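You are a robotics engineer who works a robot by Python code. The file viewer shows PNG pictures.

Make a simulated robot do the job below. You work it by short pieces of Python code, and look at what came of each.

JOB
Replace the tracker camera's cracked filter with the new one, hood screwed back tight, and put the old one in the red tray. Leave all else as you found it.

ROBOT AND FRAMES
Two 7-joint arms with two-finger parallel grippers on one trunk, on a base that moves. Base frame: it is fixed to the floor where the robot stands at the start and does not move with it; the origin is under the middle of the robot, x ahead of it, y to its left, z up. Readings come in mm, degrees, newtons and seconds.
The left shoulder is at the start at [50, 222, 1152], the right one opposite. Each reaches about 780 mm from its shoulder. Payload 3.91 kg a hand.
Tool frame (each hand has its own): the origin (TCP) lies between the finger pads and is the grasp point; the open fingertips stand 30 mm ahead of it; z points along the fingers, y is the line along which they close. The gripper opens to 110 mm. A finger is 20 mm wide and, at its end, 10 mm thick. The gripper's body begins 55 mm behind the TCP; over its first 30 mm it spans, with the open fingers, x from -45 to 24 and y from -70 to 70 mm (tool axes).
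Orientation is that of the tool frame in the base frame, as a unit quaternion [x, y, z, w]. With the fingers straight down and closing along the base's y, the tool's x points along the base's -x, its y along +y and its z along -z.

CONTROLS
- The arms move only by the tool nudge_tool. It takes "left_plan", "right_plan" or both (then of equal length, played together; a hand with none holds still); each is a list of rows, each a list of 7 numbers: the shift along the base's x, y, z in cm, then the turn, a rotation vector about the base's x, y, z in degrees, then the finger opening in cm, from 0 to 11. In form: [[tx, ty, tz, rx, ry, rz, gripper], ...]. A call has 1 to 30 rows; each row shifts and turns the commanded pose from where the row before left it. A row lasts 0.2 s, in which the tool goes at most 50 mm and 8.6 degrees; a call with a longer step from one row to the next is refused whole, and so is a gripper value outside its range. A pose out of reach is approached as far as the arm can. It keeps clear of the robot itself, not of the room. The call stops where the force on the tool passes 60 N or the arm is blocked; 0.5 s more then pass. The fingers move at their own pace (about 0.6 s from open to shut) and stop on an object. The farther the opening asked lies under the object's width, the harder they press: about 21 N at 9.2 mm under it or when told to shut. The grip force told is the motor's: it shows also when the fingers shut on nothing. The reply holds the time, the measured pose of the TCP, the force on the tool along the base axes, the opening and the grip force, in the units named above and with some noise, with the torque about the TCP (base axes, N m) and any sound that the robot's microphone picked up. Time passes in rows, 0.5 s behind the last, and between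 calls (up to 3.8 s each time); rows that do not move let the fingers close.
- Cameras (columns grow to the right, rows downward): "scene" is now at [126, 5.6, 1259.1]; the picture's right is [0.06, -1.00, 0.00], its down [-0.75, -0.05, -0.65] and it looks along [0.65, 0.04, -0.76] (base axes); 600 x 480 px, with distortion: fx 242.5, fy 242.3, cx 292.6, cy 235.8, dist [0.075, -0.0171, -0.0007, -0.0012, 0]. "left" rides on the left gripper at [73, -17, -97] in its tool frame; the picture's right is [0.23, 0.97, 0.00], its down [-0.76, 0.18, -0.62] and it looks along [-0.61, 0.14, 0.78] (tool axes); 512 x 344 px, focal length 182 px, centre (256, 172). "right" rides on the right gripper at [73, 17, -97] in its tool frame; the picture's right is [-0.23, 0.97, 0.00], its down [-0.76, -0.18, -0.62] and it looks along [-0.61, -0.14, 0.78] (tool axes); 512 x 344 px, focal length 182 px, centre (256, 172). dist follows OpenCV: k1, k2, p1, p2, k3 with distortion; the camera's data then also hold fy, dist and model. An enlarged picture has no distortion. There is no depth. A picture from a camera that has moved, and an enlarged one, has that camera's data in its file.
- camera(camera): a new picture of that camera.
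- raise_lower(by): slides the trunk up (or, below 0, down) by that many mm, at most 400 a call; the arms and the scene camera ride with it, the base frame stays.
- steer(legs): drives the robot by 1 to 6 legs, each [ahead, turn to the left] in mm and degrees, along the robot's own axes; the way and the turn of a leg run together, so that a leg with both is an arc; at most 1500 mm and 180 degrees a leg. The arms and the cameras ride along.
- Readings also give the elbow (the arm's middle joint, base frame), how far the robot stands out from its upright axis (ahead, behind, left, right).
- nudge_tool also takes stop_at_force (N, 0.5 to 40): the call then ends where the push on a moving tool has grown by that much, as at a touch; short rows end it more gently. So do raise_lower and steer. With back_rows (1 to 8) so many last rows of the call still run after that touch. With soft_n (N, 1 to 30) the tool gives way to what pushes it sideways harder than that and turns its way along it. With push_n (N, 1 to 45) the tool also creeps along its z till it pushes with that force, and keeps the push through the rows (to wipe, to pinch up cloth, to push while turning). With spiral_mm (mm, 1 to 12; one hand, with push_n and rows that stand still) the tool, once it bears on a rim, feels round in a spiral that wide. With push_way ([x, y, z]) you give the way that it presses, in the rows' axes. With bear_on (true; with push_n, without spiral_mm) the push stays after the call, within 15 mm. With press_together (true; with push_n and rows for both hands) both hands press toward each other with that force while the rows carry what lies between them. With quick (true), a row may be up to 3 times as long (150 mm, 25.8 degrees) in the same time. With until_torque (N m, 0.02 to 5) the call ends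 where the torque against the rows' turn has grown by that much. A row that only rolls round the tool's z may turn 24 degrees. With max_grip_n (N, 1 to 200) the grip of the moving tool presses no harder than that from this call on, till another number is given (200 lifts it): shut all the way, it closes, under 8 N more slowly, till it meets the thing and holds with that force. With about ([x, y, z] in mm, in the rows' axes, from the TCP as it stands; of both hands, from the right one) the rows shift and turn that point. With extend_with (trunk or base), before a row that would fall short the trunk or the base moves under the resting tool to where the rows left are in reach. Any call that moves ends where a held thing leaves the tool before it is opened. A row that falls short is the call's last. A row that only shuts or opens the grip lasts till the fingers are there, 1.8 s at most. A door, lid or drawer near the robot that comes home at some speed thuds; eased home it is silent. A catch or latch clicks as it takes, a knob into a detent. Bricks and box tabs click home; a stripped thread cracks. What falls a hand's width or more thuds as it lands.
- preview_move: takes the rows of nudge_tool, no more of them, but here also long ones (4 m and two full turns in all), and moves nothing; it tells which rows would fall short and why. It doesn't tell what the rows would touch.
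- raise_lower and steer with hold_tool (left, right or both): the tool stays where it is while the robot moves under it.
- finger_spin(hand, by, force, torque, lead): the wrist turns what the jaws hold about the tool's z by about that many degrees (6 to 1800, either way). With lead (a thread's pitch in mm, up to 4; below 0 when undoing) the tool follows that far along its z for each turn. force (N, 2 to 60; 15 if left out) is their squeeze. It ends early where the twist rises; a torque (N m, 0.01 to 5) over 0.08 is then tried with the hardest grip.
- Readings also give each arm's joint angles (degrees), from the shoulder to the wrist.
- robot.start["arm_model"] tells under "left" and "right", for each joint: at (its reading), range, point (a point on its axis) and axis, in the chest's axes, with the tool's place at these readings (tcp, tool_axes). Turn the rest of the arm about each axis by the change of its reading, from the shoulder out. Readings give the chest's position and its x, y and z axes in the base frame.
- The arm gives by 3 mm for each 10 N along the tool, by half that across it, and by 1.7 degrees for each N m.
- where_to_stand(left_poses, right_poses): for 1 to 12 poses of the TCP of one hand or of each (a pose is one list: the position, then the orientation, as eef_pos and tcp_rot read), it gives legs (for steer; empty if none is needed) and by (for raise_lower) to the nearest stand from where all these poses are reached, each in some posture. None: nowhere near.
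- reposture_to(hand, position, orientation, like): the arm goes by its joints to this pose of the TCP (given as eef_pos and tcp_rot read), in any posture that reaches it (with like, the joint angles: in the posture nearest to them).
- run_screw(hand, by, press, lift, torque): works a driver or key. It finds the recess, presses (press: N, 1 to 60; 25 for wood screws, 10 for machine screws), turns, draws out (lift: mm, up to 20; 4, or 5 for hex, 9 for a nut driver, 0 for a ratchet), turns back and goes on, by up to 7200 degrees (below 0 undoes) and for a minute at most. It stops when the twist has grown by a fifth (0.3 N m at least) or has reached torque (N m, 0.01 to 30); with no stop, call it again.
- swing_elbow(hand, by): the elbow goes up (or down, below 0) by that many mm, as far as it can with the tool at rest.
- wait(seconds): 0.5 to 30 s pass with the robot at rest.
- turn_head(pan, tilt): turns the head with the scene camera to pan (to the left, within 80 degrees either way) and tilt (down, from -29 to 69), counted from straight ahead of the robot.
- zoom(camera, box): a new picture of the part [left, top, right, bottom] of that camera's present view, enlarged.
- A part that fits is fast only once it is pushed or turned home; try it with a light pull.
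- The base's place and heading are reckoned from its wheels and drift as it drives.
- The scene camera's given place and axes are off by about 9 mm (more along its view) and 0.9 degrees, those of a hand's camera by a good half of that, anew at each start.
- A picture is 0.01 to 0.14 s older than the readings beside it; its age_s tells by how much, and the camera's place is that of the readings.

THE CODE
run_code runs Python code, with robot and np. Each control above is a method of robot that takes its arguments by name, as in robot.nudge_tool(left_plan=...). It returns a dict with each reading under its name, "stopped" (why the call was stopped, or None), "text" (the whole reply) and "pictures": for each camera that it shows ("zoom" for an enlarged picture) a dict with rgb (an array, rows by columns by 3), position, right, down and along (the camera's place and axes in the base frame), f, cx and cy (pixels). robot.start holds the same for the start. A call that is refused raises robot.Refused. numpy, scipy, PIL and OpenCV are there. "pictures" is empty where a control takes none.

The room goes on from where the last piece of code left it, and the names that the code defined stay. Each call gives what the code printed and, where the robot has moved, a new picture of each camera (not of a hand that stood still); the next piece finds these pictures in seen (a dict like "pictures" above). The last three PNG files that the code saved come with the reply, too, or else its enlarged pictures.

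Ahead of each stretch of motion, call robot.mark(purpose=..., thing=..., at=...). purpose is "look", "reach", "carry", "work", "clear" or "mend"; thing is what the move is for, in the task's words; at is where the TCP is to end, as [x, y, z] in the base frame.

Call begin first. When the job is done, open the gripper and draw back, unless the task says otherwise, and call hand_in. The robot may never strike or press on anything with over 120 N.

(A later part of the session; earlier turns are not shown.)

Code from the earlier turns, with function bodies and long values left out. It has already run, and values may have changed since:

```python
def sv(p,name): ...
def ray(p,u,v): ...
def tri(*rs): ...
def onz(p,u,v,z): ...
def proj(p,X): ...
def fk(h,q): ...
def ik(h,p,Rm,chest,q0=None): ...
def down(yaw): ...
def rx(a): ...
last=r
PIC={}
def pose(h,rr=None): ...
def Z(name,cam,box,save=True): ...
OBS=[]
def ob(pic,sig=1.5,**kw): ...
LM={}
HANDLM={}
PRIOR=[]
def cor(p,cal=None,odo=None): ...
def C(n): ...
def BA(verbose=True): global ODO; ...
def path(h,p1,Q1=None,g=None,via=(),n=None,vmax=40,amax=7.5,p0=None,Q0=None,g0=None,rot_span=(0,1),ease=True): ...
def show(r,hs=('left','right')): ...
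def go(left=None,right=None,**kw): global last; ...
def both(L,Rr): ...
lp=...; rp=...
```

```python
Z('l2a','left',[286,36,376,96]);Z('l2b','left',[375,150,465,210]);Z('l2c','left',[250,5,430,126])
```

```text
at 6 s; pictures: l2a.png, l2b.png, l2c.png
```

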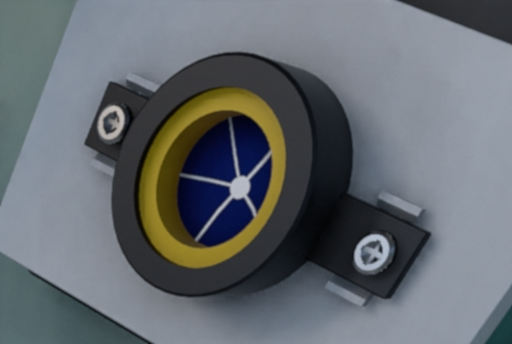

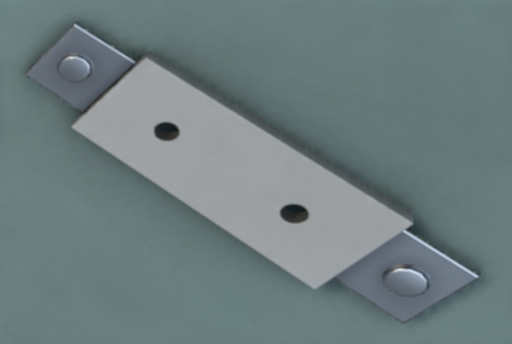

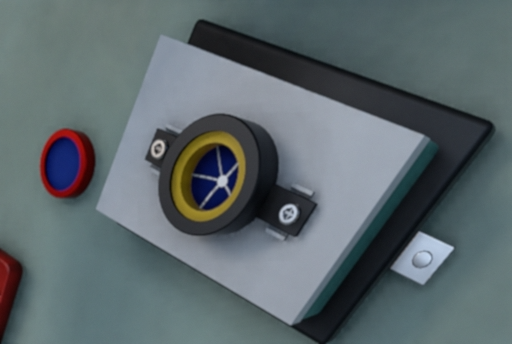

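```python
Z('s2a','scene',[425,135,500,195]);Z('s2b','scene',[245,15,385,127]);Z('r2d','right',[185,110,345,217])
for n,h in (('s2a','R'),('s2b','L'),('r2d','R')):
    t,Q=PIC[n][h]
    print(n,[proj(C(n),t+Q@[0,s*30,30]).round(0).tolist() for s in (-1,1)])
```

```text
s2a [[186.0, 391.0], [151.0, 256.0]]
s2b [[405.0, 195.0], [180.0, 421.0]]
r2d [[118.0, 133.0], [349.0, 86.0]]
at 6 s; pictures: s2a.png, s2b.png, r2d.png
```

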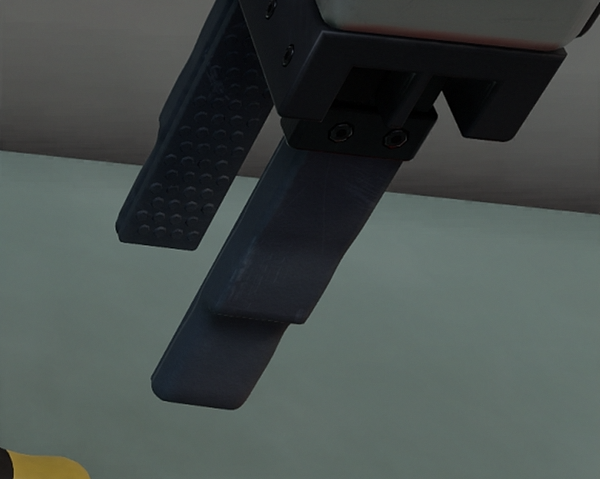

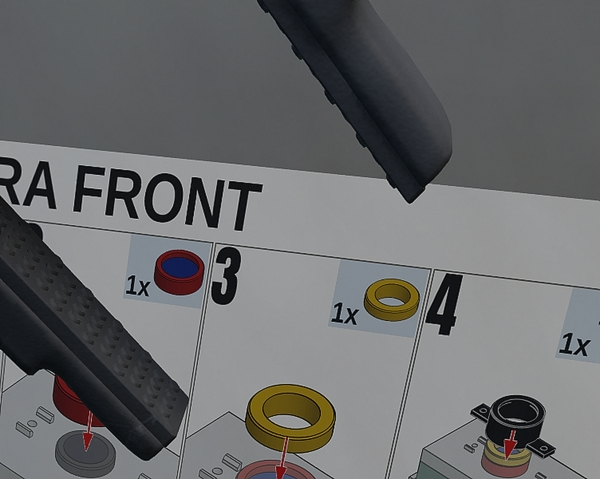

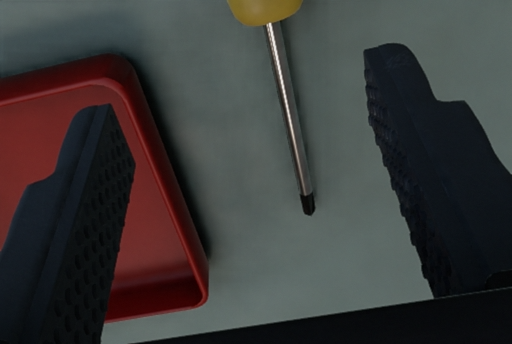

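```python
def finger(pic,hand,g,sig=2.5,**kw):
    # key: p/m for y side, then p/m for x side
    for k,uv in kw.items():
        n=f'f{hand}{int(g)}{k}';X=np.array([9.5 if k[1]=='p' else -9.5,(g/2+0.3)*(1 if k[0]=='p' else -1),30.])
        if n not in HANDLM:
            HANDLM[n]=hand;LM[n]=X
            for a in range(3):PRIOR.append((n,a,X[a],0.6))
        OBS.append((pic,n,uv,sig))
finger('s2a','R',60,pp=(118,241),pm=(196,250))
finger('r2d','R',60,mp=(111,104),mm=(135,163),pp=(363,50))
finger('s2b','L',60,pp=(165,446),pm=(188,399),mp=(410,203))
ob('r2a',2.5,tip=(283,324));ob('r2b',2.5,hole=(232,35));ob('r1c',hole=(425,181));ob('s1c',hole=(86,165))
ob('r2c',3,nf=(229,196))
ob('l2a',sR=(111.5,123),sL=(372,254),crack=(239.5,187.5),eRN=(109,82),eRF=(84,144),eLN=(430,233),eLF=(386,299))
ob('l2b',hR=(167,131),hL=(294.5,213.5),bNR=(146,57),bFR=(71,126),bFL=(315,289),bNL=(412,223))
ob('l2c',pNR=(161,35),pFR=(96,208),pFL=(291,325),pNL=(425,136),nf=(62,164))
BA()
Z('l2d','left',[170,105,330,212])
```

```text
scene [ 4.17  5.2   4.36 -0.38 -0.76  0.18] [0.63 0.67 0.57 0.06 0.06 0.07]
left [ 5.09  3.26  1.51 -0.21  0.46 -0.12] [0.58 0.91 0.53 0.11 0.08 0.05]
right [-3.62 -0.23  0.07 -0.59  0.06  0.03] [0.69 0.68 0.87 0.14 0.09 0.08]
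odo [-2.43  0.94 -0.24]
bFL [732.44 217.94 859.76] [0.68 0.6  1.  ]
bFR [725.89 138.48 859.79] [0.67 0.5  0.99]
bNL [700.92 220.2  859.76] [0.65 0.59 1.  ]
bNR [694.28 140.74 859.75] [0.65 0.5  0.99]
crack [596.09 -28.68 935.94] [0.56 0.47 0.99]
eLF [609.14  22.51 930.42] [0.58 0.49 0.91]
eLN [591.53  24.15 930.41] [0.57 0.52 0.91]
eRF [600.03 -86.78 930.43] [0.56 0.49 0.91]
eRN [582.56 -85.44 930.4 ] [0.56 0.52 0.91]
fL60mp [  9.41 -30.86  29.9 ] [0.6  0.57 0.46]
fL60pm [-9.42 30.56 29.92] [0.59 0.56 0.47]
fL60pp [ 9.76 32.83 29.85] [0.68 1.13 0.53]
fR60mm [ -9.41 -30.75  29.94] [0.53 0.7  0.57]
fR60mp [  9.44 -30.78  29.84] [0.51 0.67 0.6 ]
fR60pm [-9.53 30.39 29.82] [0.49 0.58 0.56]
fR60pp [ 9.68 30.79 29.93] [0.47 0.64 0.52]
hL [715.01 199.44 859.79] [0.67 0.57 0.99]
hR [711.61 159.57 859.79] [0.66 0.52 0.99]
hole [ 901.58 -149.72  881.84] [0.8  0.45 1.06]
neck [ 889.54 -238.6   862.24] [3.83 1.78 2.97]
nf [ 629.57 -204.44  864.23] [0.73 0.53 0.97]
pFL [651.99  44.13 925.28] [0.77 0.64 0.96]
pFR [ 638.7  -114.87  925.27] [0.79 0.65 0.96]
pNL [552.75  52.33 925.27] [0.69 0.67 0.97]
pNR [ 540.31 -106.63  925.26] [0.73 0.69 0.96]
sL [599.84  14.71 934.42] [0.57 0.49 0.87]
sR [592.04 -77.28 934.42] [0.56 0.48 0.87]
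tip [ 881.72 -338.95  856.2 ] [0.95 0.96 1.23]
rms 0.4837599351881528 [('z6', 'sR', array([-0.1,  2. ])), ('z6', 'nf', array([-0.4,  2.1]))]
at 6 s; pictures: l2d.png
```

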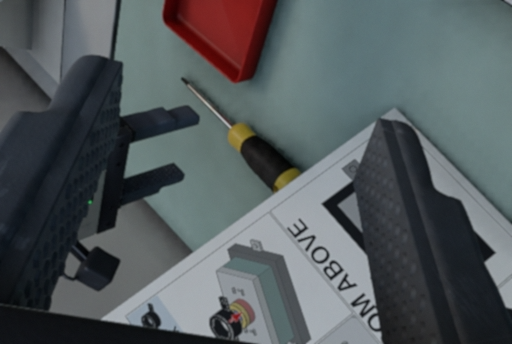

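```python
finger('l2d','L',60,pp=(378,119),pm=(353,181),mp=(123,62))
ob('l2d',2,tip=(181,78))
OBS[:]=[o for o in OBS if (o[0],o[1])!=('s2b','fL60pp')]
BA()
# driver axis from planes through its image centre lines
def plane(p,a,b):
    o,d1=ray(p,*a);_,d2=ray(p,*b);n=np.cross(d1,d2);return o,n/np.linalg.norm(n)
def line2(*pls):
    N=np.array([n for o,n in pls]);d=np.linalg.svd(N)[2][-1]
    x=np.linalg.lstsq(np.r_[N,[d]],np.r_[[n@o for o,n in pls],d@pls[0][0]],rcond=None)[0];return x,d
x,d=line2(plane(C('r2a'),(237,88),(283,324)),plane(C('s1c'),(300,238),(552,282)))
d*=np.sign(d[1]);print(d,np.degrees(np.arctan2(d[1],d[0])))
for n,uv in dict(tip=(552,282),neck=(300,238),neckrear=(240,228),end=(38,196)).items(): print(n,tri((x,d),ray(C('s1c'),*uv)))
print('neck width',np.linalg.norm(onz(C('r2a'),181,62,864)-onz(C('r2a'),275,45,864)),'handle',np.linalg.norm(onz(C('r2b'),171,68,868)-onz(C('r2b'),281,35,868)))
```

```text
scene [ 3.74  5.76  3.9  -0.37 -0.75  0.15] [0.63 0.67 0.49 0.06 0.06 0.07]
left [ 5.38  2.05  1.08 -0.31  0.47 -0.1 ] [0.47 0.6  0.45 0.09 0.08 0.05]
right [-3.54 -0.11 -0.44 -0.53  0.06 -0.03] [0.7  0.67 0.86 0.13 0.09 0.08]
odo [-2.43  0.5  -0.21]
bFL [731.64 218.15 859.73] [0.55 0.55 0.98]
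bFR [725.14 138.69 859.77] [0.55 0.47 0.97]
bNL [700.12 220.4  859.74] [0.52 0.54 0.97]
bNR [693.53 140.95 859.73] [0.54 0.47 0.97]
crack [595.45 -28.51 935.89] [0.48 0.47 0.97]
eLF [608.46  22.69 930.37] [0.5  0.47 0.88]
eLN [590.83  24.34 930.36] [0.48 0.5  0.88]
eRF [599.43 -86.63 930.37] [0.49 0.49 0.88]
eRN [581.95 -85.29 930.34] [0.49 0.53 0.88]
fL60mp [  9.39 -30.6   29.83] [0.51 0.45 0.47]
fL60pm [-9.62 30.9  29.81] [0.55 0.59 0.51]
fL60pp [ 9.27 30.63 29.79] [0.57 0.56 0.63]
fR60mm [ -9.39 -30.75  29.95] [0.53 0.7  0.57]
fR60mp [  9.48 -30.79  29.86] [0.51 0.68 0.6 ]
fR60pm [-9.53 30.35 29.88] [0.48 0.57 0.53]
fR60pp [ 9.72 30.85 30.03] [0.48 0.69 0.52]
hL [714.22 199.63 859.77] [0.54 0.52 0.97]
hR [710.85 159.78 859.76] [0.54 0.47 0.97]
hole [ 901.59 -149.46  881.48] [0.81 0.45 1.05]
neck [ 888.84 -238.25  862.52] [3.8  1.74 2.93]
nf [ 629.02 -204.3   864.16] [0.71 0.54 0.96]
pFL [651.25  44.28 925.26] [0.7  0.63 0.94]
pFR [ 638.1  -114.72  925.24] [0.74 0.66 0.94]
pNL [552.04  52.43 925.25] [0.62 0.66 0.95]
pNR [ 539.66 -106.46  925.24] [0.65 0.7  0.94]
sL [599.16  14.89 934.4 ] [0.48 0.49 0.85]
sR [591.42 -77.13 934.38] [0.49 0.49 0.84]
tip [ 881.81 -339.06  855.97] [0.93 0.98 1.21]
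rms 0.48057288497310213 [('z6', 'sR', array([-0.1,  1.9])), ('z6', 'nf', array([-0.4,  2.1]))]
[0.1  0.99 0.05] 84.53210867462377
tip (array([ 881.81, -339.44,  855.91]), [0.0, 0.0])
neck (array([ 891.2 , -241.3 ,  860.42]), [0.0, 0.0])
neckrear (array([ 893.44, -217.35,  861.45]), [0.1, 0.1])
end (array([ 900.92, -134.95,  864.71]), [0.8, 0.8])
neck width 26.585045498095653 handle 32.86042965935248
at 6 s; pictures: none, as the robot has not moved
```

```python
DRV=dict(tip=np.array([881.8,-339.4,856]),d=d.copy())
yv=np.cross([0,0,-1],d);yv/=np.linalg.norm(yv);Qg=np.c_[d,yv,np.cross(d,yv)]
neckc=np.array([892.4,-228.5,862.]);Pg=neckc-Qg[:,2]*21.5;print(Pg)
robot.mark(purpose="reach",thing="screwdriver",at=Pg.tolist())
rp=path('right',Pg,Qg,g=45,vmax=30)+[[0,0,0,0,0,0,0]]
go(right=rp)
Pg_meas=pose('right')
```

```text
[ 892.31 -229.48  883.48]
t 8.4 stopped: None
right [ 891.9 -230.   881.6] x [0.093, 0.995, 0.047] z [0.004, 0.047, -0.999] F [0.1, -0.5, -0.1] T [0.01, 0.01, 0.0] open 26.4 grip 21.4 q [85.1, 30.6, -98.8, 48.2, -83.1, 77.6, -63.8]
  > right joints allow a turn about the tool's z of: [230.0, -100.0]
at 8 s; pictures: scene, right
```

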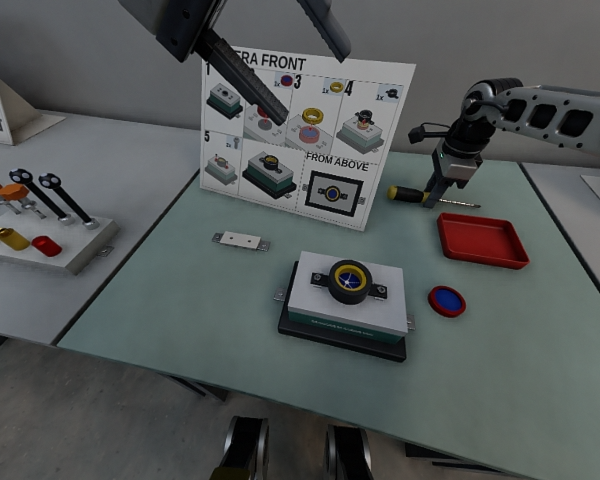

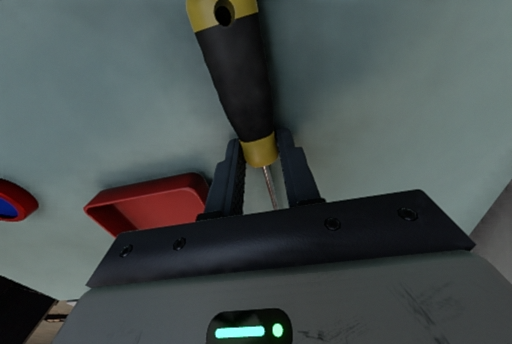

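```python
Z('s3a','scene',[380,160,490,240],False)
QH=rx(45)@down(90);PH=np.array([640,-55,1104.])
robot.mark(purpose="carry",thing="screwdriver",at=PH.tolist())
rp=path('right',PH,QH,via=[[885,-242,1010],[730,-220,1055]],rot_span=(.25,.97))
print(robot.preview_move(right_plan=rp)['text'])
go(right=rp)
```

```text
every row is in reach
t 11.7 stopped: None
right [ 638.4  -55.1 1107.3] x [0.003, 0.711, 0.704] z [0.001, 0.704, -0.711] F [-0.1, -0.5, -1.1] T [-0.04, 0.0, -0.02] open 26.4 grip 20.7 q [99.5, 60.9, -81.2, 125.3, -59.9, 59.2, -22.7]
  > right joints allow a turn about the tool's z of: [230.0, -150.0]
at 12 s; pictures: scene, right, 046_zoom.png
```

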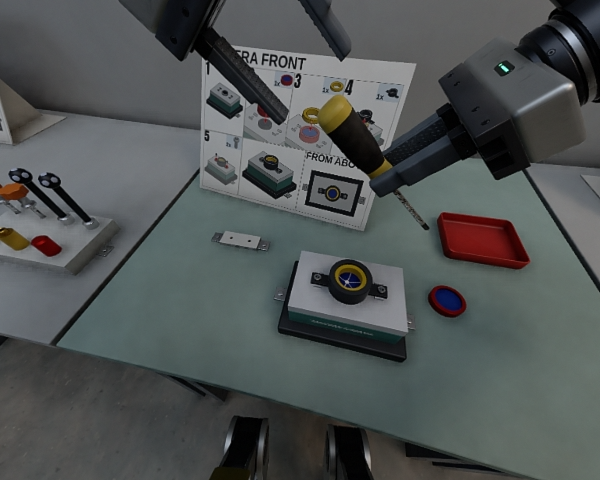

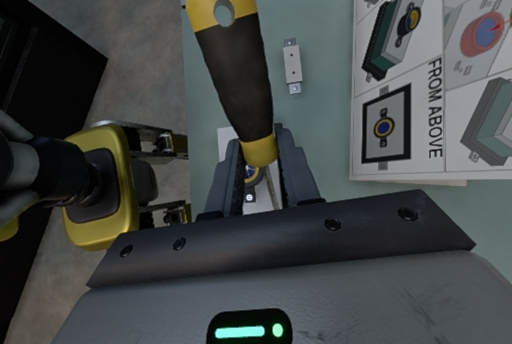

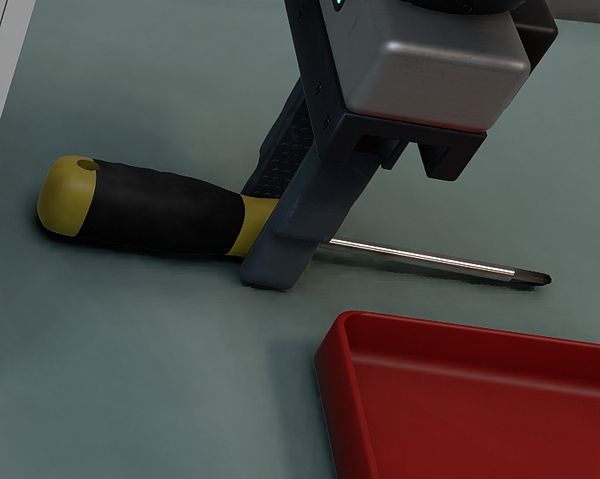

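```python
Z('s4a','scene',[285,85,465,235]);Z('r4a','right',[100,0,420,215]);Z('l4a','left',[165,55,335,170])
```

```text
at 12 s; pictures: s4a.png, r4a.png, l4a.png
```

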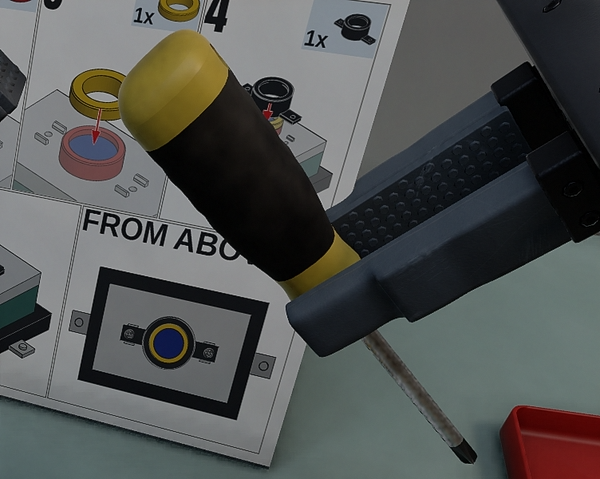

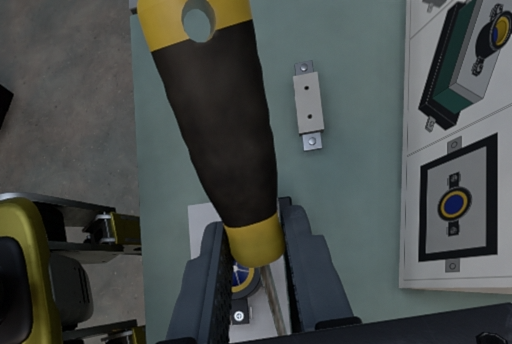

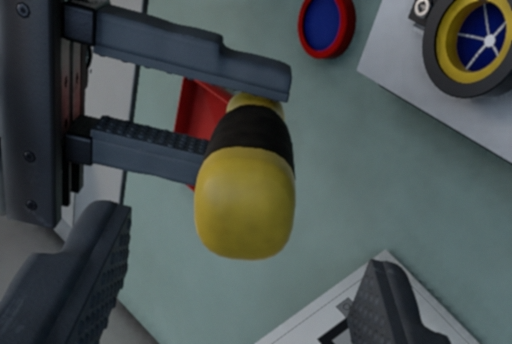

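```python
def mid(p,a,b):
    o,d1=ray(p,*a);_,d2=ray(p,*b);return proj(p,o+100*(d1+d2))
x,d=line2(plane(C('s4a'),mid(C('s4a'),(148,153),(229,69)),(474,463)),plane(C('r4a'),mid(C('r4a'),(150,52),(252,20)),(281,332)))
d*=np.sign(d[2]);print(d)
tip=tri((x,d),ray(C('s4a'),474,463))[0];bd=tri((x,d),ray(C('s4a'),188.5,111))[0]
t,Q=pose('right');print('tip',tip,Q.T@(tip-t),'band',bd,Q.T@(bd-t))
t,Q=pose('left');print(Q.T@(tip-t),Q.T@(bd-t));print(proj(C('l4a'),bd),proj(C('l4a'),tip+d*205),proj(C('s4a'),tip+d*205))
```

```text
[-0.01  0.7   0.71]
tip [ 639.24 -118.66 1013.34] [-111.27    1.1    22.05] band [ 637.8    11.66 1146.68] [75.14 -0.82 18.99]
[  2.49   0.2  251.88] [ 3.09 -2.03 65.44]
[246.95 197.27] [244.73 223.57] [146.07  61.46]
at 12 s; pictures: none, as the robot has not moved
```

```python
zl=-d;xl=np.array([-1.,0,0]);xl-=zl*(xl@zl);xl/=np.linalg.norm(xl);QLh=np.c_[xl,np.cross(zl,xl),zl]
PLh=tip+d*162
robot.mark(purpose="reach",thing="screwdriver",at=PLh.tolist())
go(left=path('left',PLh,QLh,g=52,vmax=28)+[[0]*7])
show(last,['right'])
HAND=dict(L=pose('left'),R=pose('right'))
```

```text
t 13.5 stopped: None
left [ 636.8   -5.  1128.1] x [-1.0, -0.002, 0.001] z [0.001, -0.702, -0.713] F [0.4, -0.7, 0.2] T [0.01, 0.0, 0.02] open 29.3 grip 20.6 q [93.7, 31.7, -71.3, 113.5, -70.8, 63.7, -100.5]
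  > left joints allow a turn about the tool's z of: [70.0, -350.0]
t 13.5 stopped: None
right [ 638.1  -53.6 1105. ] x [0.003, 0.712, 0.702] z [0.001, 0.702, -0.712] F [-0.2, 1.2, -0.7] T [-0.06, -0.01, -0.02] open 26.4 grip 21.4 q [99.5, 60.8, -81.2, 125.2, -60.1, 59.1, -22.6]
  > left joints allow a turn about the tool's z of: [70.0, -350.0]
at 14 s; pictures: scene, left
```

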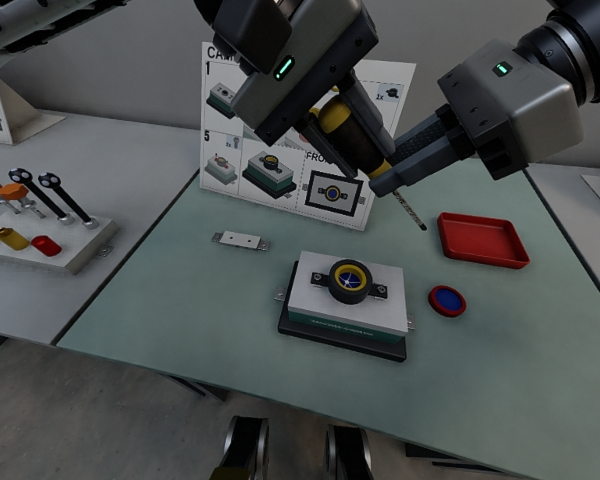

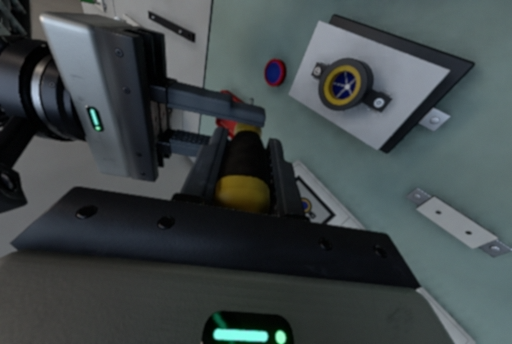

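```python
t,Q=pose('right')
RSTB=np.array([600,-305,1035.]);YAW=85.2
robot.mark(purpose="clear",thing="screwdriver",at=t.tolist())
go(right=[[0,0,0,0,0,0,4.5]])
rp=path('right',RSTB,down(YAW),g=45,via=[t-Q[:,2]*55+[0,-8,-8]],rot_span=(.3,1))
PT=LM['sR']+[0,0,162+9]
lp=[[0]*7]*4+path('left',PT,down(180),n=len(rp)-4)
print(len(rp),np.abs(np.array(lp)).max(0))
robot.mark(purpose="carry",thing="screwdriver to the right hood screw",at=PT.tolist())
go(lp,rp)
Z('s5a','scene',[355,255,415,303]);Z('l5a','left',[220,70,280,110])
```

```text
t 14.1 stopped: None
right [ 638.9  -55.1 1106.6] x [0.003, 0.712, 0.702] z [0.001, 0.702, -0.712] F [0.2, -0.4, 0.4] T [-0.04, 0.01, 0.0] open 45.4 grip 0.0 q [99.5, 60.9, -81.2, 125.2, -60.0, 59.2, -22.7]
  > right joints allow a turn about the tool's z of: [230.0, -150.0]
11 [0.83 1.32 0.41 8.07 0.   0.02 0.  ]
t 16.8 stopped: None
left [ 592.7  -75.7 1107.4] x [-1.0, 0.002, -0.004] z [0.004, -0.0, -1.0] F [0.6, 1.2, 0.0] T [-0.01, 0.02, -0.02] open 29.3 grip 20.9 q [114.0, -4.3, -84.5, 90.8, -66.2, 92.9, -87.1]
right [ 600.4 -305.6 1033.2] x [0.081, 0.997, 0.007] z [-0.001, 0.007, -1.0] F [0.5, 0.4, 0.2] T [-0.04, 0.01, 0.02] open 45.4 grip 0.1 q [95.3, 87.9, -78.9, 130.6, -78.8, 101.9, -37.2]
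  > left joints allow a turn about the tool's z of: [90.0, -180.0]
  > right joints allow a turn about the tool's z of: [210.0, -130.0]
at 17 s; pictures: scene, right, left, s5a.png, l5a.png
```

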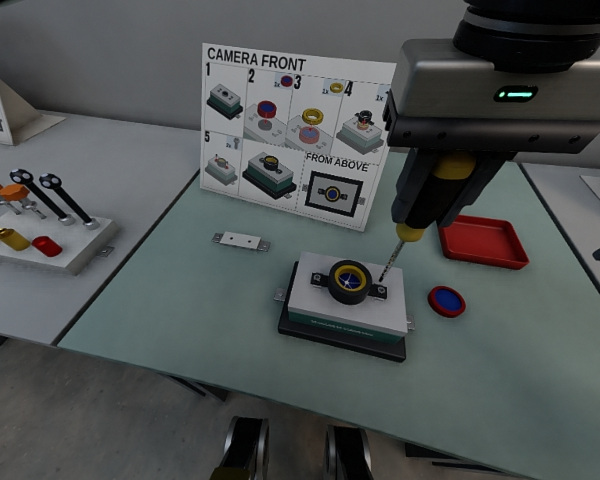

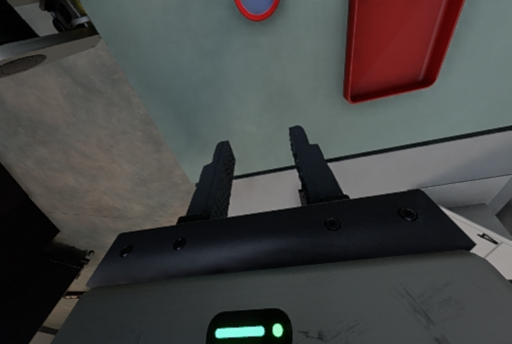

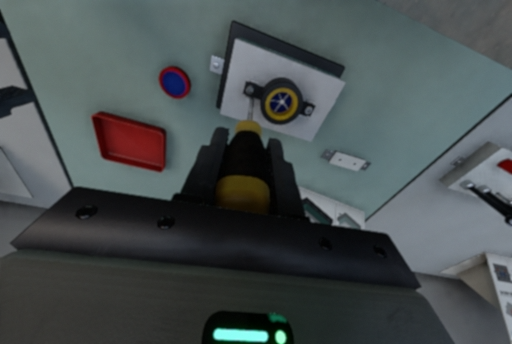

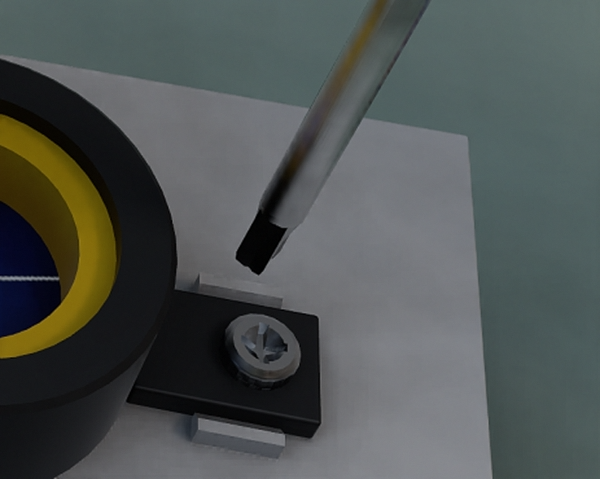

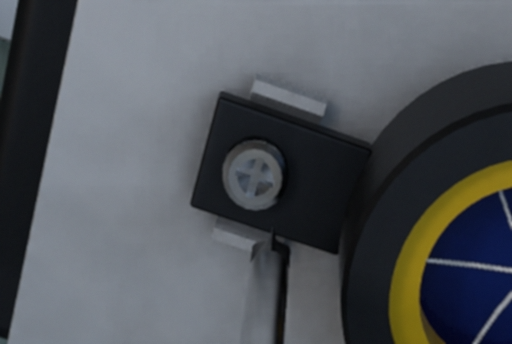

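```python
ob('s5a',2.5,sR=(264,344),eRF=(318,316),eRN=(320,423));ob('l5a',2,sR=(252,176),eRN=(221,92),eRF=(191,205))
print(proj(C('s5a'),LM['sR']),proj(C('l5a'),LM['sR']))
BA(False);print(LM['sR'],LM['sL'],proj(C('s5a'),LM['sR']),proj(C('l5a'),LM['sR']))
x,d=line2(plane(C('s5a'),(281,213),(400,0)),plane(C('l5a'),(271,255),(262,344)));d*=np.sign(d[2])
tip=tri((x,d),ray(C('s5a'),250,267))[0];t,Q=pose('left');print(d,tip,Q.T@(tip-t),Q.T@d,tip-LM['sR'],proj(C('l5a'),tip))
def campose(p):
    # tool pose from the hand camera's data
    s=-1 if p['cam']=='left' else 1
    M=np.c_[p['right'],p['down'],p['along']];return p['position'],M
for k,p in PIC.items():
    if p['cam']!='scene' and 'L' in p:
        t,Q=p['L' if p['cam']=='left' else 'R'];print(k,Q.T@(p['position']-t))
Z('s5b','scene',[350,130,550,300]);Z('l5b','left',[160,80,340,220])
```

```text
[263.8  344.43] [260.19 171.96]
[591.78 -77.66 933.88] [599.31  14.53 933.9 ] [264.21 343.75] [256.45 172.93]
[-0.01 -0.02  1.  ] [597.43 -73.35 944.97] [ -4.07   2.36 162.45] [ 0.   -0.02 -1.  ] [ 5.65  4.31 11.08] [273.52 234.91]
r1a [ 72.09  16.89 -97.7 ]
r1b [ 72.09  16.89 -97.7 ]
r1c [ 72.09  16.89 -97.7 ]
l1b [ 73.3  -17.41 -98.  ]
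r1d [ 72.09  16.89 -97.7 ]
r2a [ 73.13  16.85 -98.2 ]
r2b [ 73.13  16.85 -98.2 ]
r2c [ 73.13  16.85 -98.2 ]
l2a [ 72.98 -16.15 -95.5 ]
l2b [ 72.98 -16.15 -95.5 ]
l2c [ 72.98 -16.15 -95.5 ]
r2d [ 73.13  16.85 -98.2 ]
l2d [ 72.98 -16.15 -95.5 ]
r4a [ 72.54  17.12 -97.64]
l4a [ 72.98 -16.29 -95.49]
l5a [ 72.68 -16.85 -97.19]
at 17 s; pictures: s5b.png, l5b.png
```

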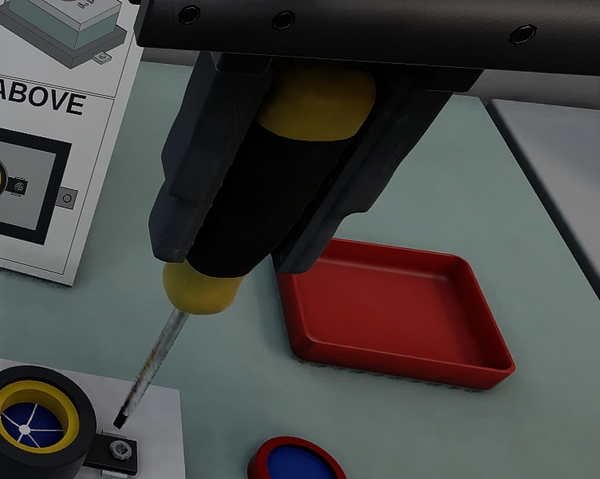

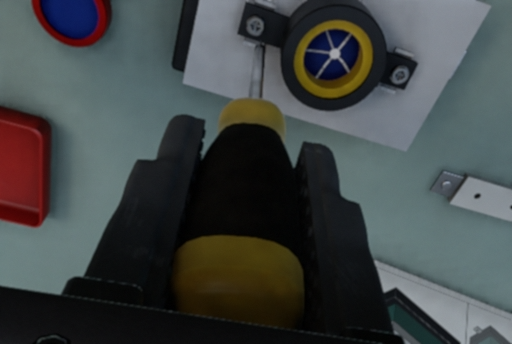

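```python
def loc(n,X,uv):
    p=C(n);e=np.array(uv)-proj(p,X);p['cx']+=e[0];p['cy']+=e[1];return p
ps=loc('s5a',LM['sR'],(264,344));pl=loc('l5a',LM['sR'],(252,176))
x,d=line2(plane(ps,(281,213),(400,0)),plane(pl,(271,255),(262,344)));d*=np.sign(d[2])
tip=tri((x,d),ray(ps,250,267))[0];t,Q=pose('left');print(d,tip,Q.T@(tip-t),tip-LM['sR'],proj(pl,tip))
TIP=Q.T@(tip-t)
tgt=t+LM['sR']+[0,0,5]-tip
robot.mark(purpose="carry",thing="screwdriver to the right hood screw",at=tgt.tolist())
go(left=path('left',tgt,n=2))
Z('s6a','scene',[360,265,405,301]);Z('l6a','left',[220,70,280,110])
```

```text
[-0.   -0.02  1.  ] [596.37 -72.84 946.74] [ -3.02   2.87 160.67] [ 4.59  4.82 12.86] [273.45 235.56]
t 17.4 stopped: None
left [ 588.8  -79.6 1098.5] x [-1.0, 0.002, -0.004] z [0.004, -0.002, -1.0] F [0.3, 0.8, -0.4] T [0.0, 0.01, 0.03] open 29.3 grip 21.4 q [113.4, -5.0, -85.1, 91.6, -66.8, 91.8, -86.1]
  > left joints allow a turn about the tool's z of: [90.0, -180.0]
at 17 s; pictures: scene, left, s6a.png, l6a.png
```

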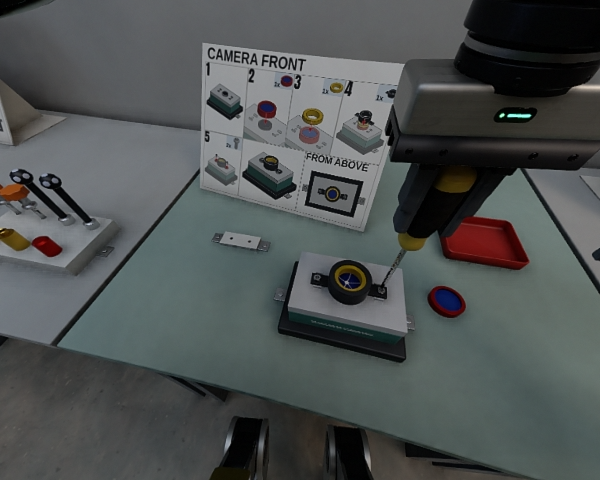

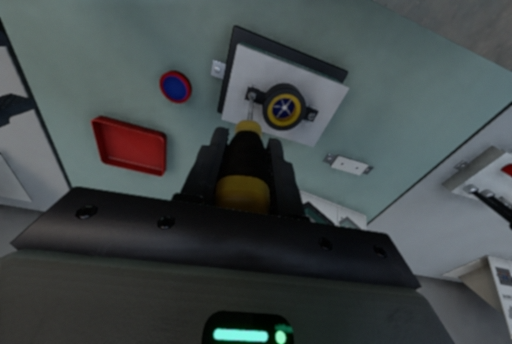

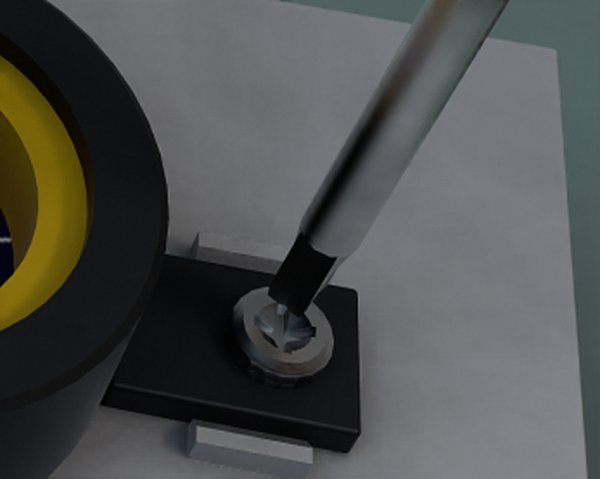

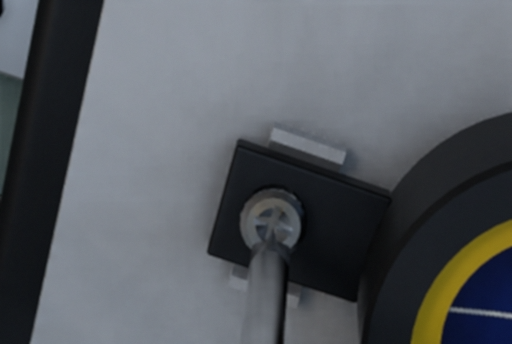

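```python
POSE_R=pose('left')
robot.mark(purpose="work",thing="right hood screw",at=(POSE_R[0]-[0,0,4]).tolist())
last=robot.run_screw(hand="left",by=-1800,press=10,lift=4)
print(last['text'])
Z('s7a','scene',[360,265,405,301])
```

```text
time: 71.1
left_eef_pos: [590.6, -77.7, 1100.0]
left_tcp_rot: [0.995, -0.094, 0.014, -0.004]
left_wrist_force: [-0.5, -0.2, -0.2]
left_wrist_torque: [-0.01, -0.01, 0.0]
left_opening: 29.0
left_gripper_force: 21.1
left_joint angles: [121.3, -4.6, -92.0, 92.1, -60.5, 85.1, 80.2]
left_elbow: [572.4, 208.3, 1303.2]
right_eef_pos: [601.7, -305.2, 1035.2]
right_tcp_rot: [0.735, 0.678, 0.002, -0.003]
right_wrist_force: [0.6, -0.1, -0.8]
right_wrist_torque: [-0.02, -0.02, -0.02]
right_opening: 45.4
right_gripper_force: 0.0
right_joint angles: [95.3, 87.7, -78.9, 130.5, -78.7, 101.9, -37.2]
right_elbow: [401.0, -499.3, 1160.2]
trunk travel left (down, up): [-394.0, 88.0]
robot x, y, heading: [278.8, 8.6, 4.0]
stands out: [399.0, 293.0, 293.0, 582.0]
chest position: [282.5, 11.1, 1152.1]
chest axes: [[0.9976, 0.0697, 0.0], [-0.0697, 0.9976, 0.0001], [0.0, -0.0001, 1.0]]
head pan, tilt: [3.7, 49.1]
turned: -648.0
at 71 s; pictures: scene, left, s7a.png
```

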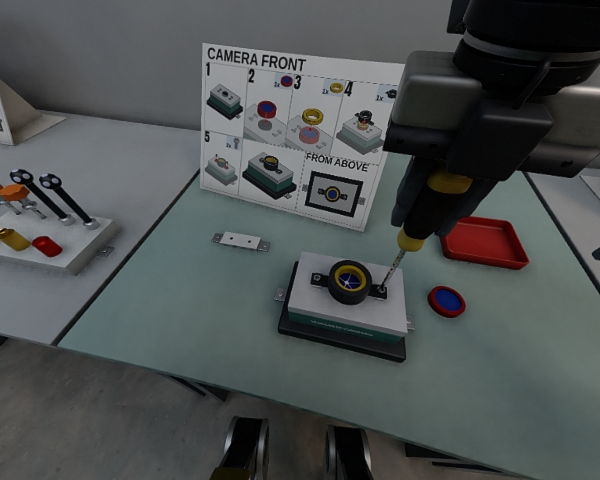

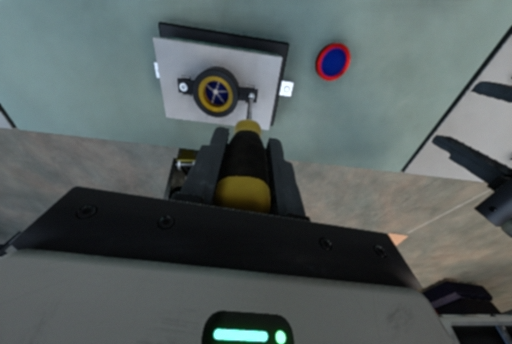

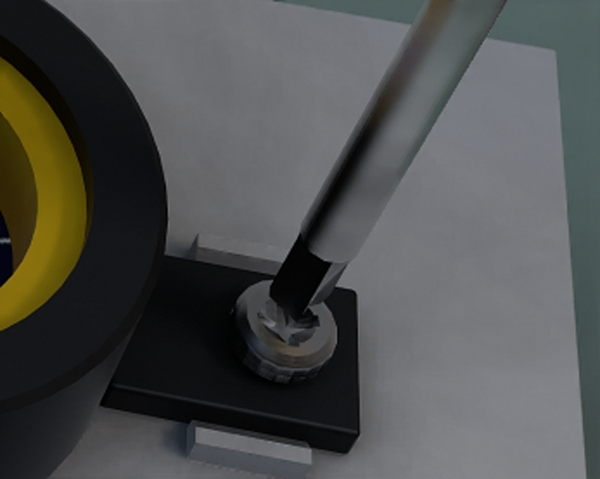

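```python
print([ (h,proj(C('s7a'),LM['sR']+[0,0,h]).round(1).tolist()) for h in range(0,11,2)])
last=robot.run_screw(hand="left",by=-1200,press=10,lift=4)
show(last,['left'])
Z('s7b','scene',[360,265,405,301])
```

```text
[(0, [282.9, 326.9]), (2, [287.8, 318.0]), (4, [292.7, 309.0]), (6, [297.6, 299.9]), (8, [302.6, 290.8]), (10, [307.7, 281.5])]
t 120.4 stopped: None
left [ 590.7  -76.6 1103. ] x [0.869, -0.495, 0.024] z [0.022, -0.01, -1.0] F [0.0, 0.7, -0.1] T [0.02, 0.0, 0.0] open 29.0 grip 21.1 q [124.6, -4.3, -95.0, 92.3, -56.7, 81.6, 59.0]
  > turned: -913.0
at 120 s; pictures: scene, left, s7b.png
```

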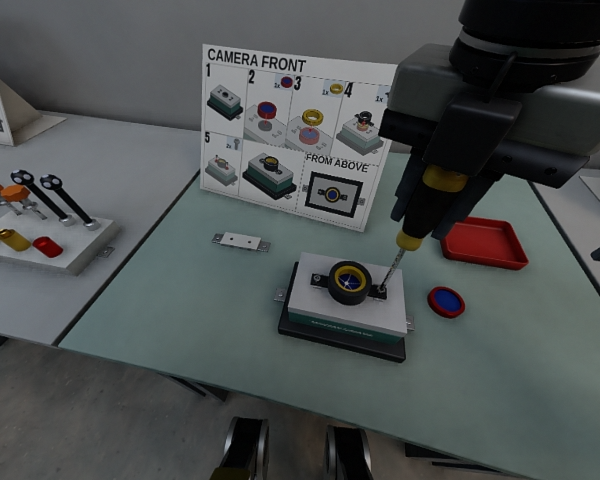

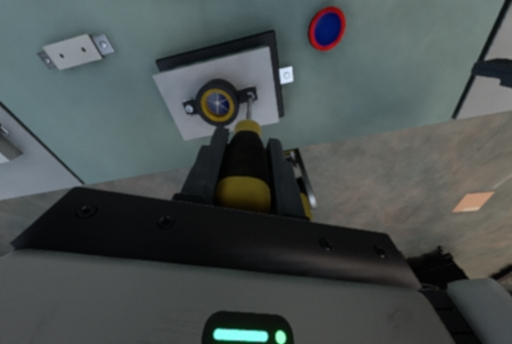

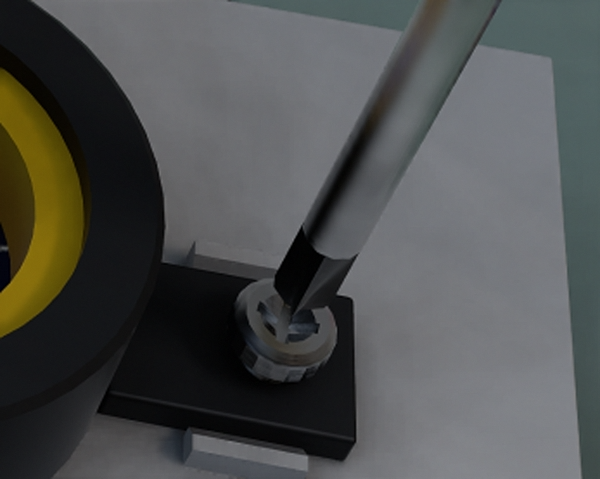

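```python
Z('c5','scene',[200,128,250,190]);Z('c1','scene',[200,55,300,135])
```

```text
at 120 s; pictures: c5.png, c1.png
```

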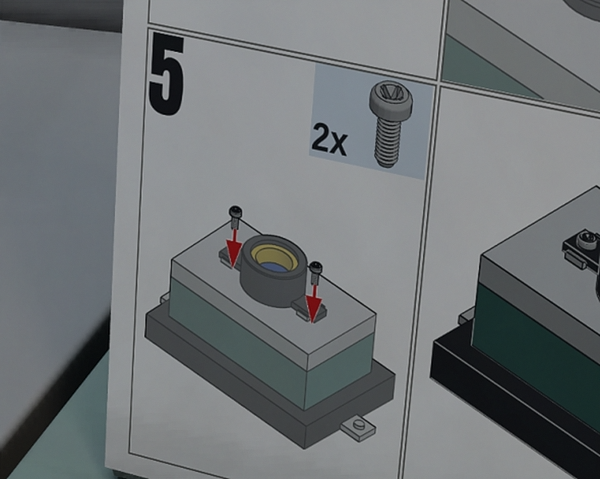

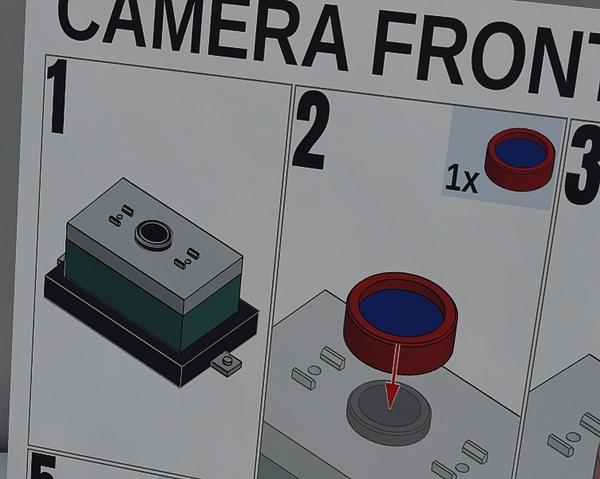

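```python
last=robot.run_screw(hand="left",by=-1200,press=10,lift=4)
show(last,['left'])
Z('s7c','scene',[360,265,405,301])
print([ (h,proj(C('s7c'),LM['sR']+[0,0,h]).round(1).tolist()) for h in range(0,11,2)],proj(C('s7c'),LM['eRF']))
```

```text
t 148.4 stopped: it comes no further out
left [ 590.8  -77.8 1101.4] x [0.749, -0.662, 0.026] z [0.023, -0.013, -1.0] F [0.1, -0.2, -1.3] T [0.01, 0.0, 0.02] open 29.0 grip 21.0 q [126.6, -4.3, -96.8, 92.7, -54.8, 79.6, 46.2]
  > turned: -548.0
  > stopped: it comes no further out
[(0, [280.3, 332.4]), (2, [285.2, 323.5]), (4, [290.1, 314.6]), (6, [295.0, 305.5]), (8, [300.0, 296.4]), (10, [305.0, 287.2])] [351.74 295.29]
at 148 s; pictures: scene, left, s7c.png
```

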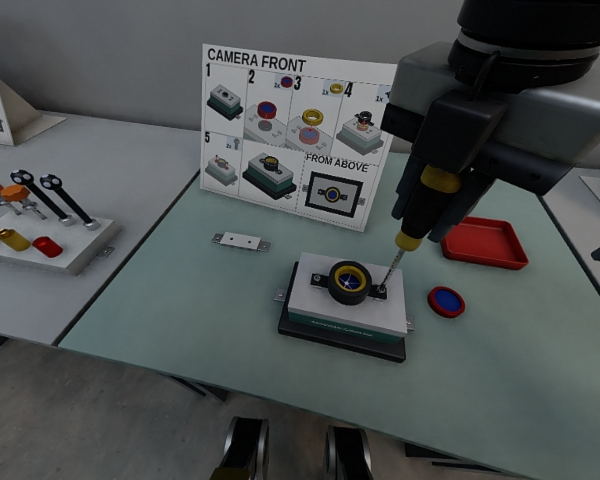

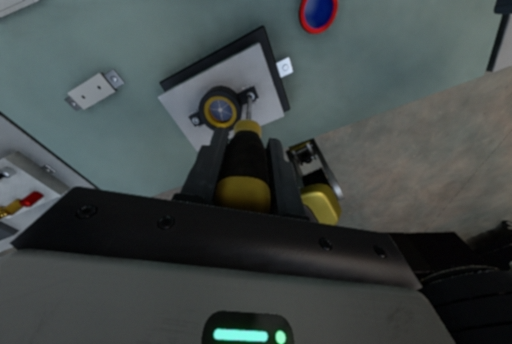

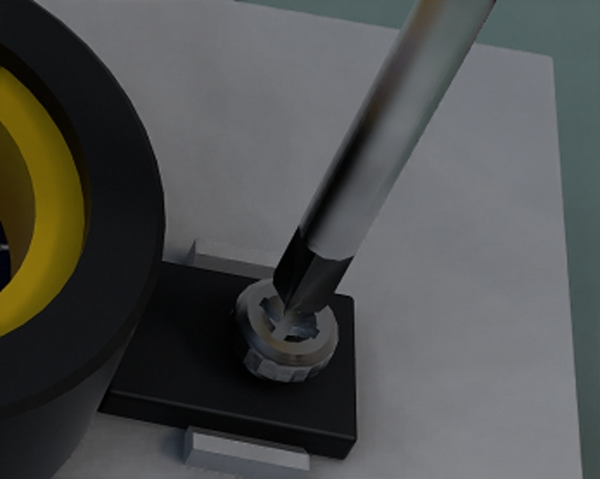

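```python
# hood top height from its rim in two views
def circ(pts3):
    A=np.c_[2*pts3[:,:2],np.ones(len(pts3))];s=np.linalg.lstsq(A,(pts3[:,:2]**2).sum(1),rcond=None)[0];return np.r_[s[:2],np.sqrt(s[2]+s[0]**2+s[1]**2)]
for z in (950,954,958): print(z,circ(np.array([onz(C('s1a'),*uv,z) for uv in ((166,180),(290,85),(450,220),(325,325))])))
CEN=(LM['sL']+LM['sR'])/2;print(CEN)
t,Q=pose('left');TIP=np.array([-3.5,0.5,161.3])
Q1=down(-41.5);tgt=LM['sL']+[0,0,6]-Q1@TIP
robot.mark(purpose="carry",thing="screwdriver to the left hood screw",at=tgt.tolist())
go(left=path('left',tgt,Q1,via=[t+[0,0,42],[tgt[0],tgt[1]+1,t[2]+42]],vmax=22))
Z('s8a','scene',[295,255,340,291]);Z('l8a','left',[220,70,280,110])
```

```text
950 [596.8  -32.24  29.44]
954 [594.27 -31.54  29.05]
958 [591.75 -30.84  28.66]
[595.54 -31.56 933.89]
t 150.7 stopped: None
left [ 599.3   14.3 1101.3] x [0.749, -0.662, 0.005] z [0.006, -0.0, -1.0] F [-0.4, -0.5, -1.6] T [0.01, 0.0, 0.02] open 29.0 grip 20.8 q [125.1, 12.6, -97.6, 106.2, -57.1, 81.8, 43.3]
  > left joints allow a turn about the tool's z of: [220.0, -150.0]
at 151 s; pictures: scene, left, s8a.png, l8a.png
```

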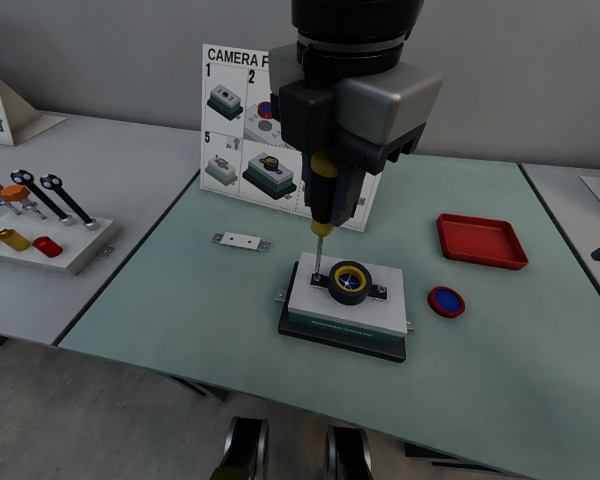

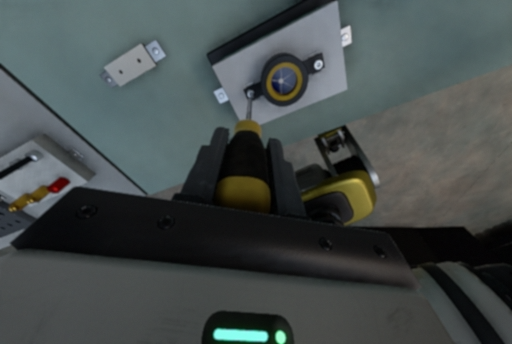

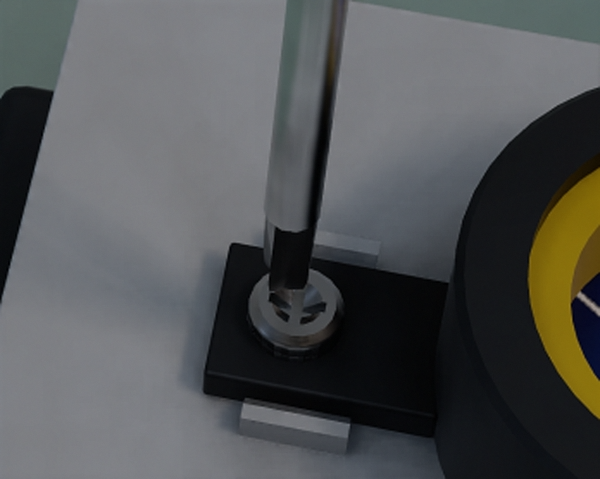

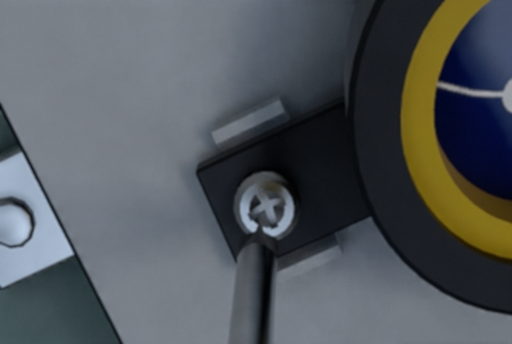

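```python
ps=loc('s8a',LM['sL'],(297,304));pl=loc('l8a',LM['sL'],(265,207))
x,d=line2(plane(ps,(292,220),(317,0)),plane(pl,(258,255),(251,344)));d*=np.sign(d[2])
tip=tri((x,d),ray(ps,284,292))[0];t,Q=pose('left');print(d,Q.T@(tip-t),tip-LM['sL'])
robot.mark(purpose="work",thing="left hood screw",at=(t+[1,-1.4,-6]).tolist())
go(left=[[0.1,-0.14,-0.12,0,0,0,0]])
last=robot.run_screw(hand="left",by=-1900,press=10,lift=4)
show(last,['left'])
Z('s8b','scene',[295,255,340,291])
```

```text
[-0.  0.  1.] [ -3.13   0.23 162.75] [-1.48  1.63  4.63]
t 151.4 stopped: None
left [ 603.3   11.8 1099.2] x [0.748, -0.664, 0.005] z [0.006, -0.0, -1.0] F [0.1, -0.5, -0.6] T [0.0, 0.01, -0.01] open 29.0 grip 20.9 q [124.8, 12.3, -97.8, 105.8, -57.3, 81.7, 43.1]
  > left joints allow a turn about the tool's z of: [220.0, -150.0]
t 211.1 stopped: None
left [ 597.4   13.5 1100.2] x [0.361, 0.932, 0.027] z [0.009, 0.026, -1.0] F [0.3, -0.6, -1.1] T [-0.01, 0.0, -0.04] open 29.0 grip 21.3 q [136.7, 9.0, -108.9, 106.1, -47.0, 73.3, 146.8]
  > turned: -909.0
at 211 s; pictures: scene, left, s8b.png
```

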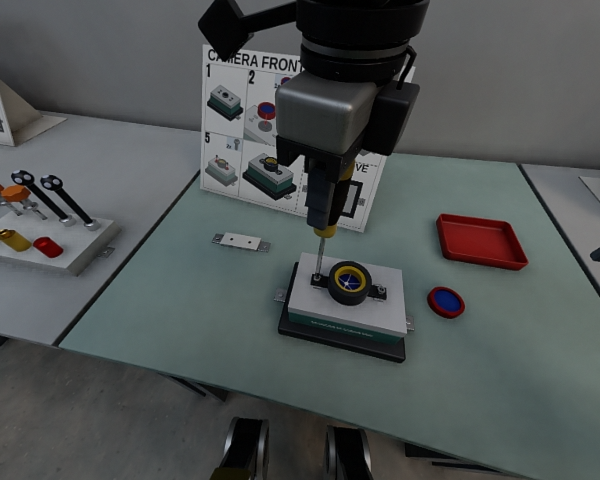

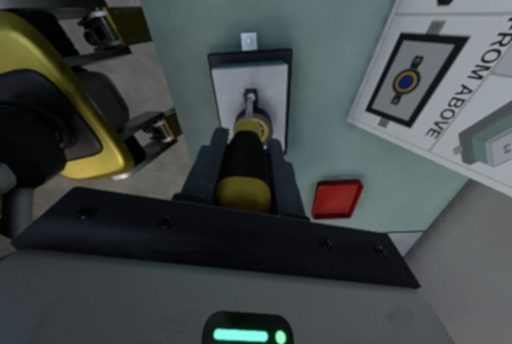

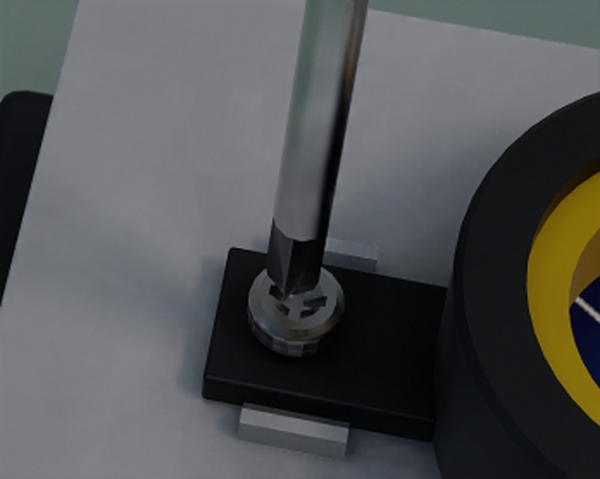

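```python
last=robot.run_screw(hand="left",by=-900,press=10,lift=4)
show(last,['left'])
Z('s8c','scene',[295,255,340,291])
print([ (h,proj(C('s8c'),LM['sL']+[0,0,h]).round(1).tolist()) for h in range(0,7,2)],proj(C('s8c'),LM['eLF']))
for i in range(4):
    rr=robot.camera(camera='right');print(rr['pictures']['right']['position'],rr.get('right_eef_pos'),list(rr.keys()) if i==0 else '')
```

```text
t 256.3 stopped: None
left [ 599.1   14.4 1098.7] x [-0.744, -0.668, 0.023] z [-0.014, -0.018, -1.0] F [0.7, -0.1, -1.5] T [0.01, 0.01, -0.03] open 29.0 grip 21.4 q [112.7, 13.7, -86.3, 106.4, -65.4, 91.2, -48.1]
  > turned: -899.0
[(0, [293.4, 305.0]), (2, [294.5, 295.9]), (4, [295.7, 286.6]), (6, [296.8, 277.3])] [230.01 245.97]
[ 624.6 -233.6 1132.1] None ['stopped', 'text', 'taken', 'pictures']
[ 624.6 -233.6 1132.1] None 
[ 624.6 -233.6 1132.1] None 
[ 624.6 -233.6 1132.1] None
at 256 s; pictures: scene, left, s8c.png
```

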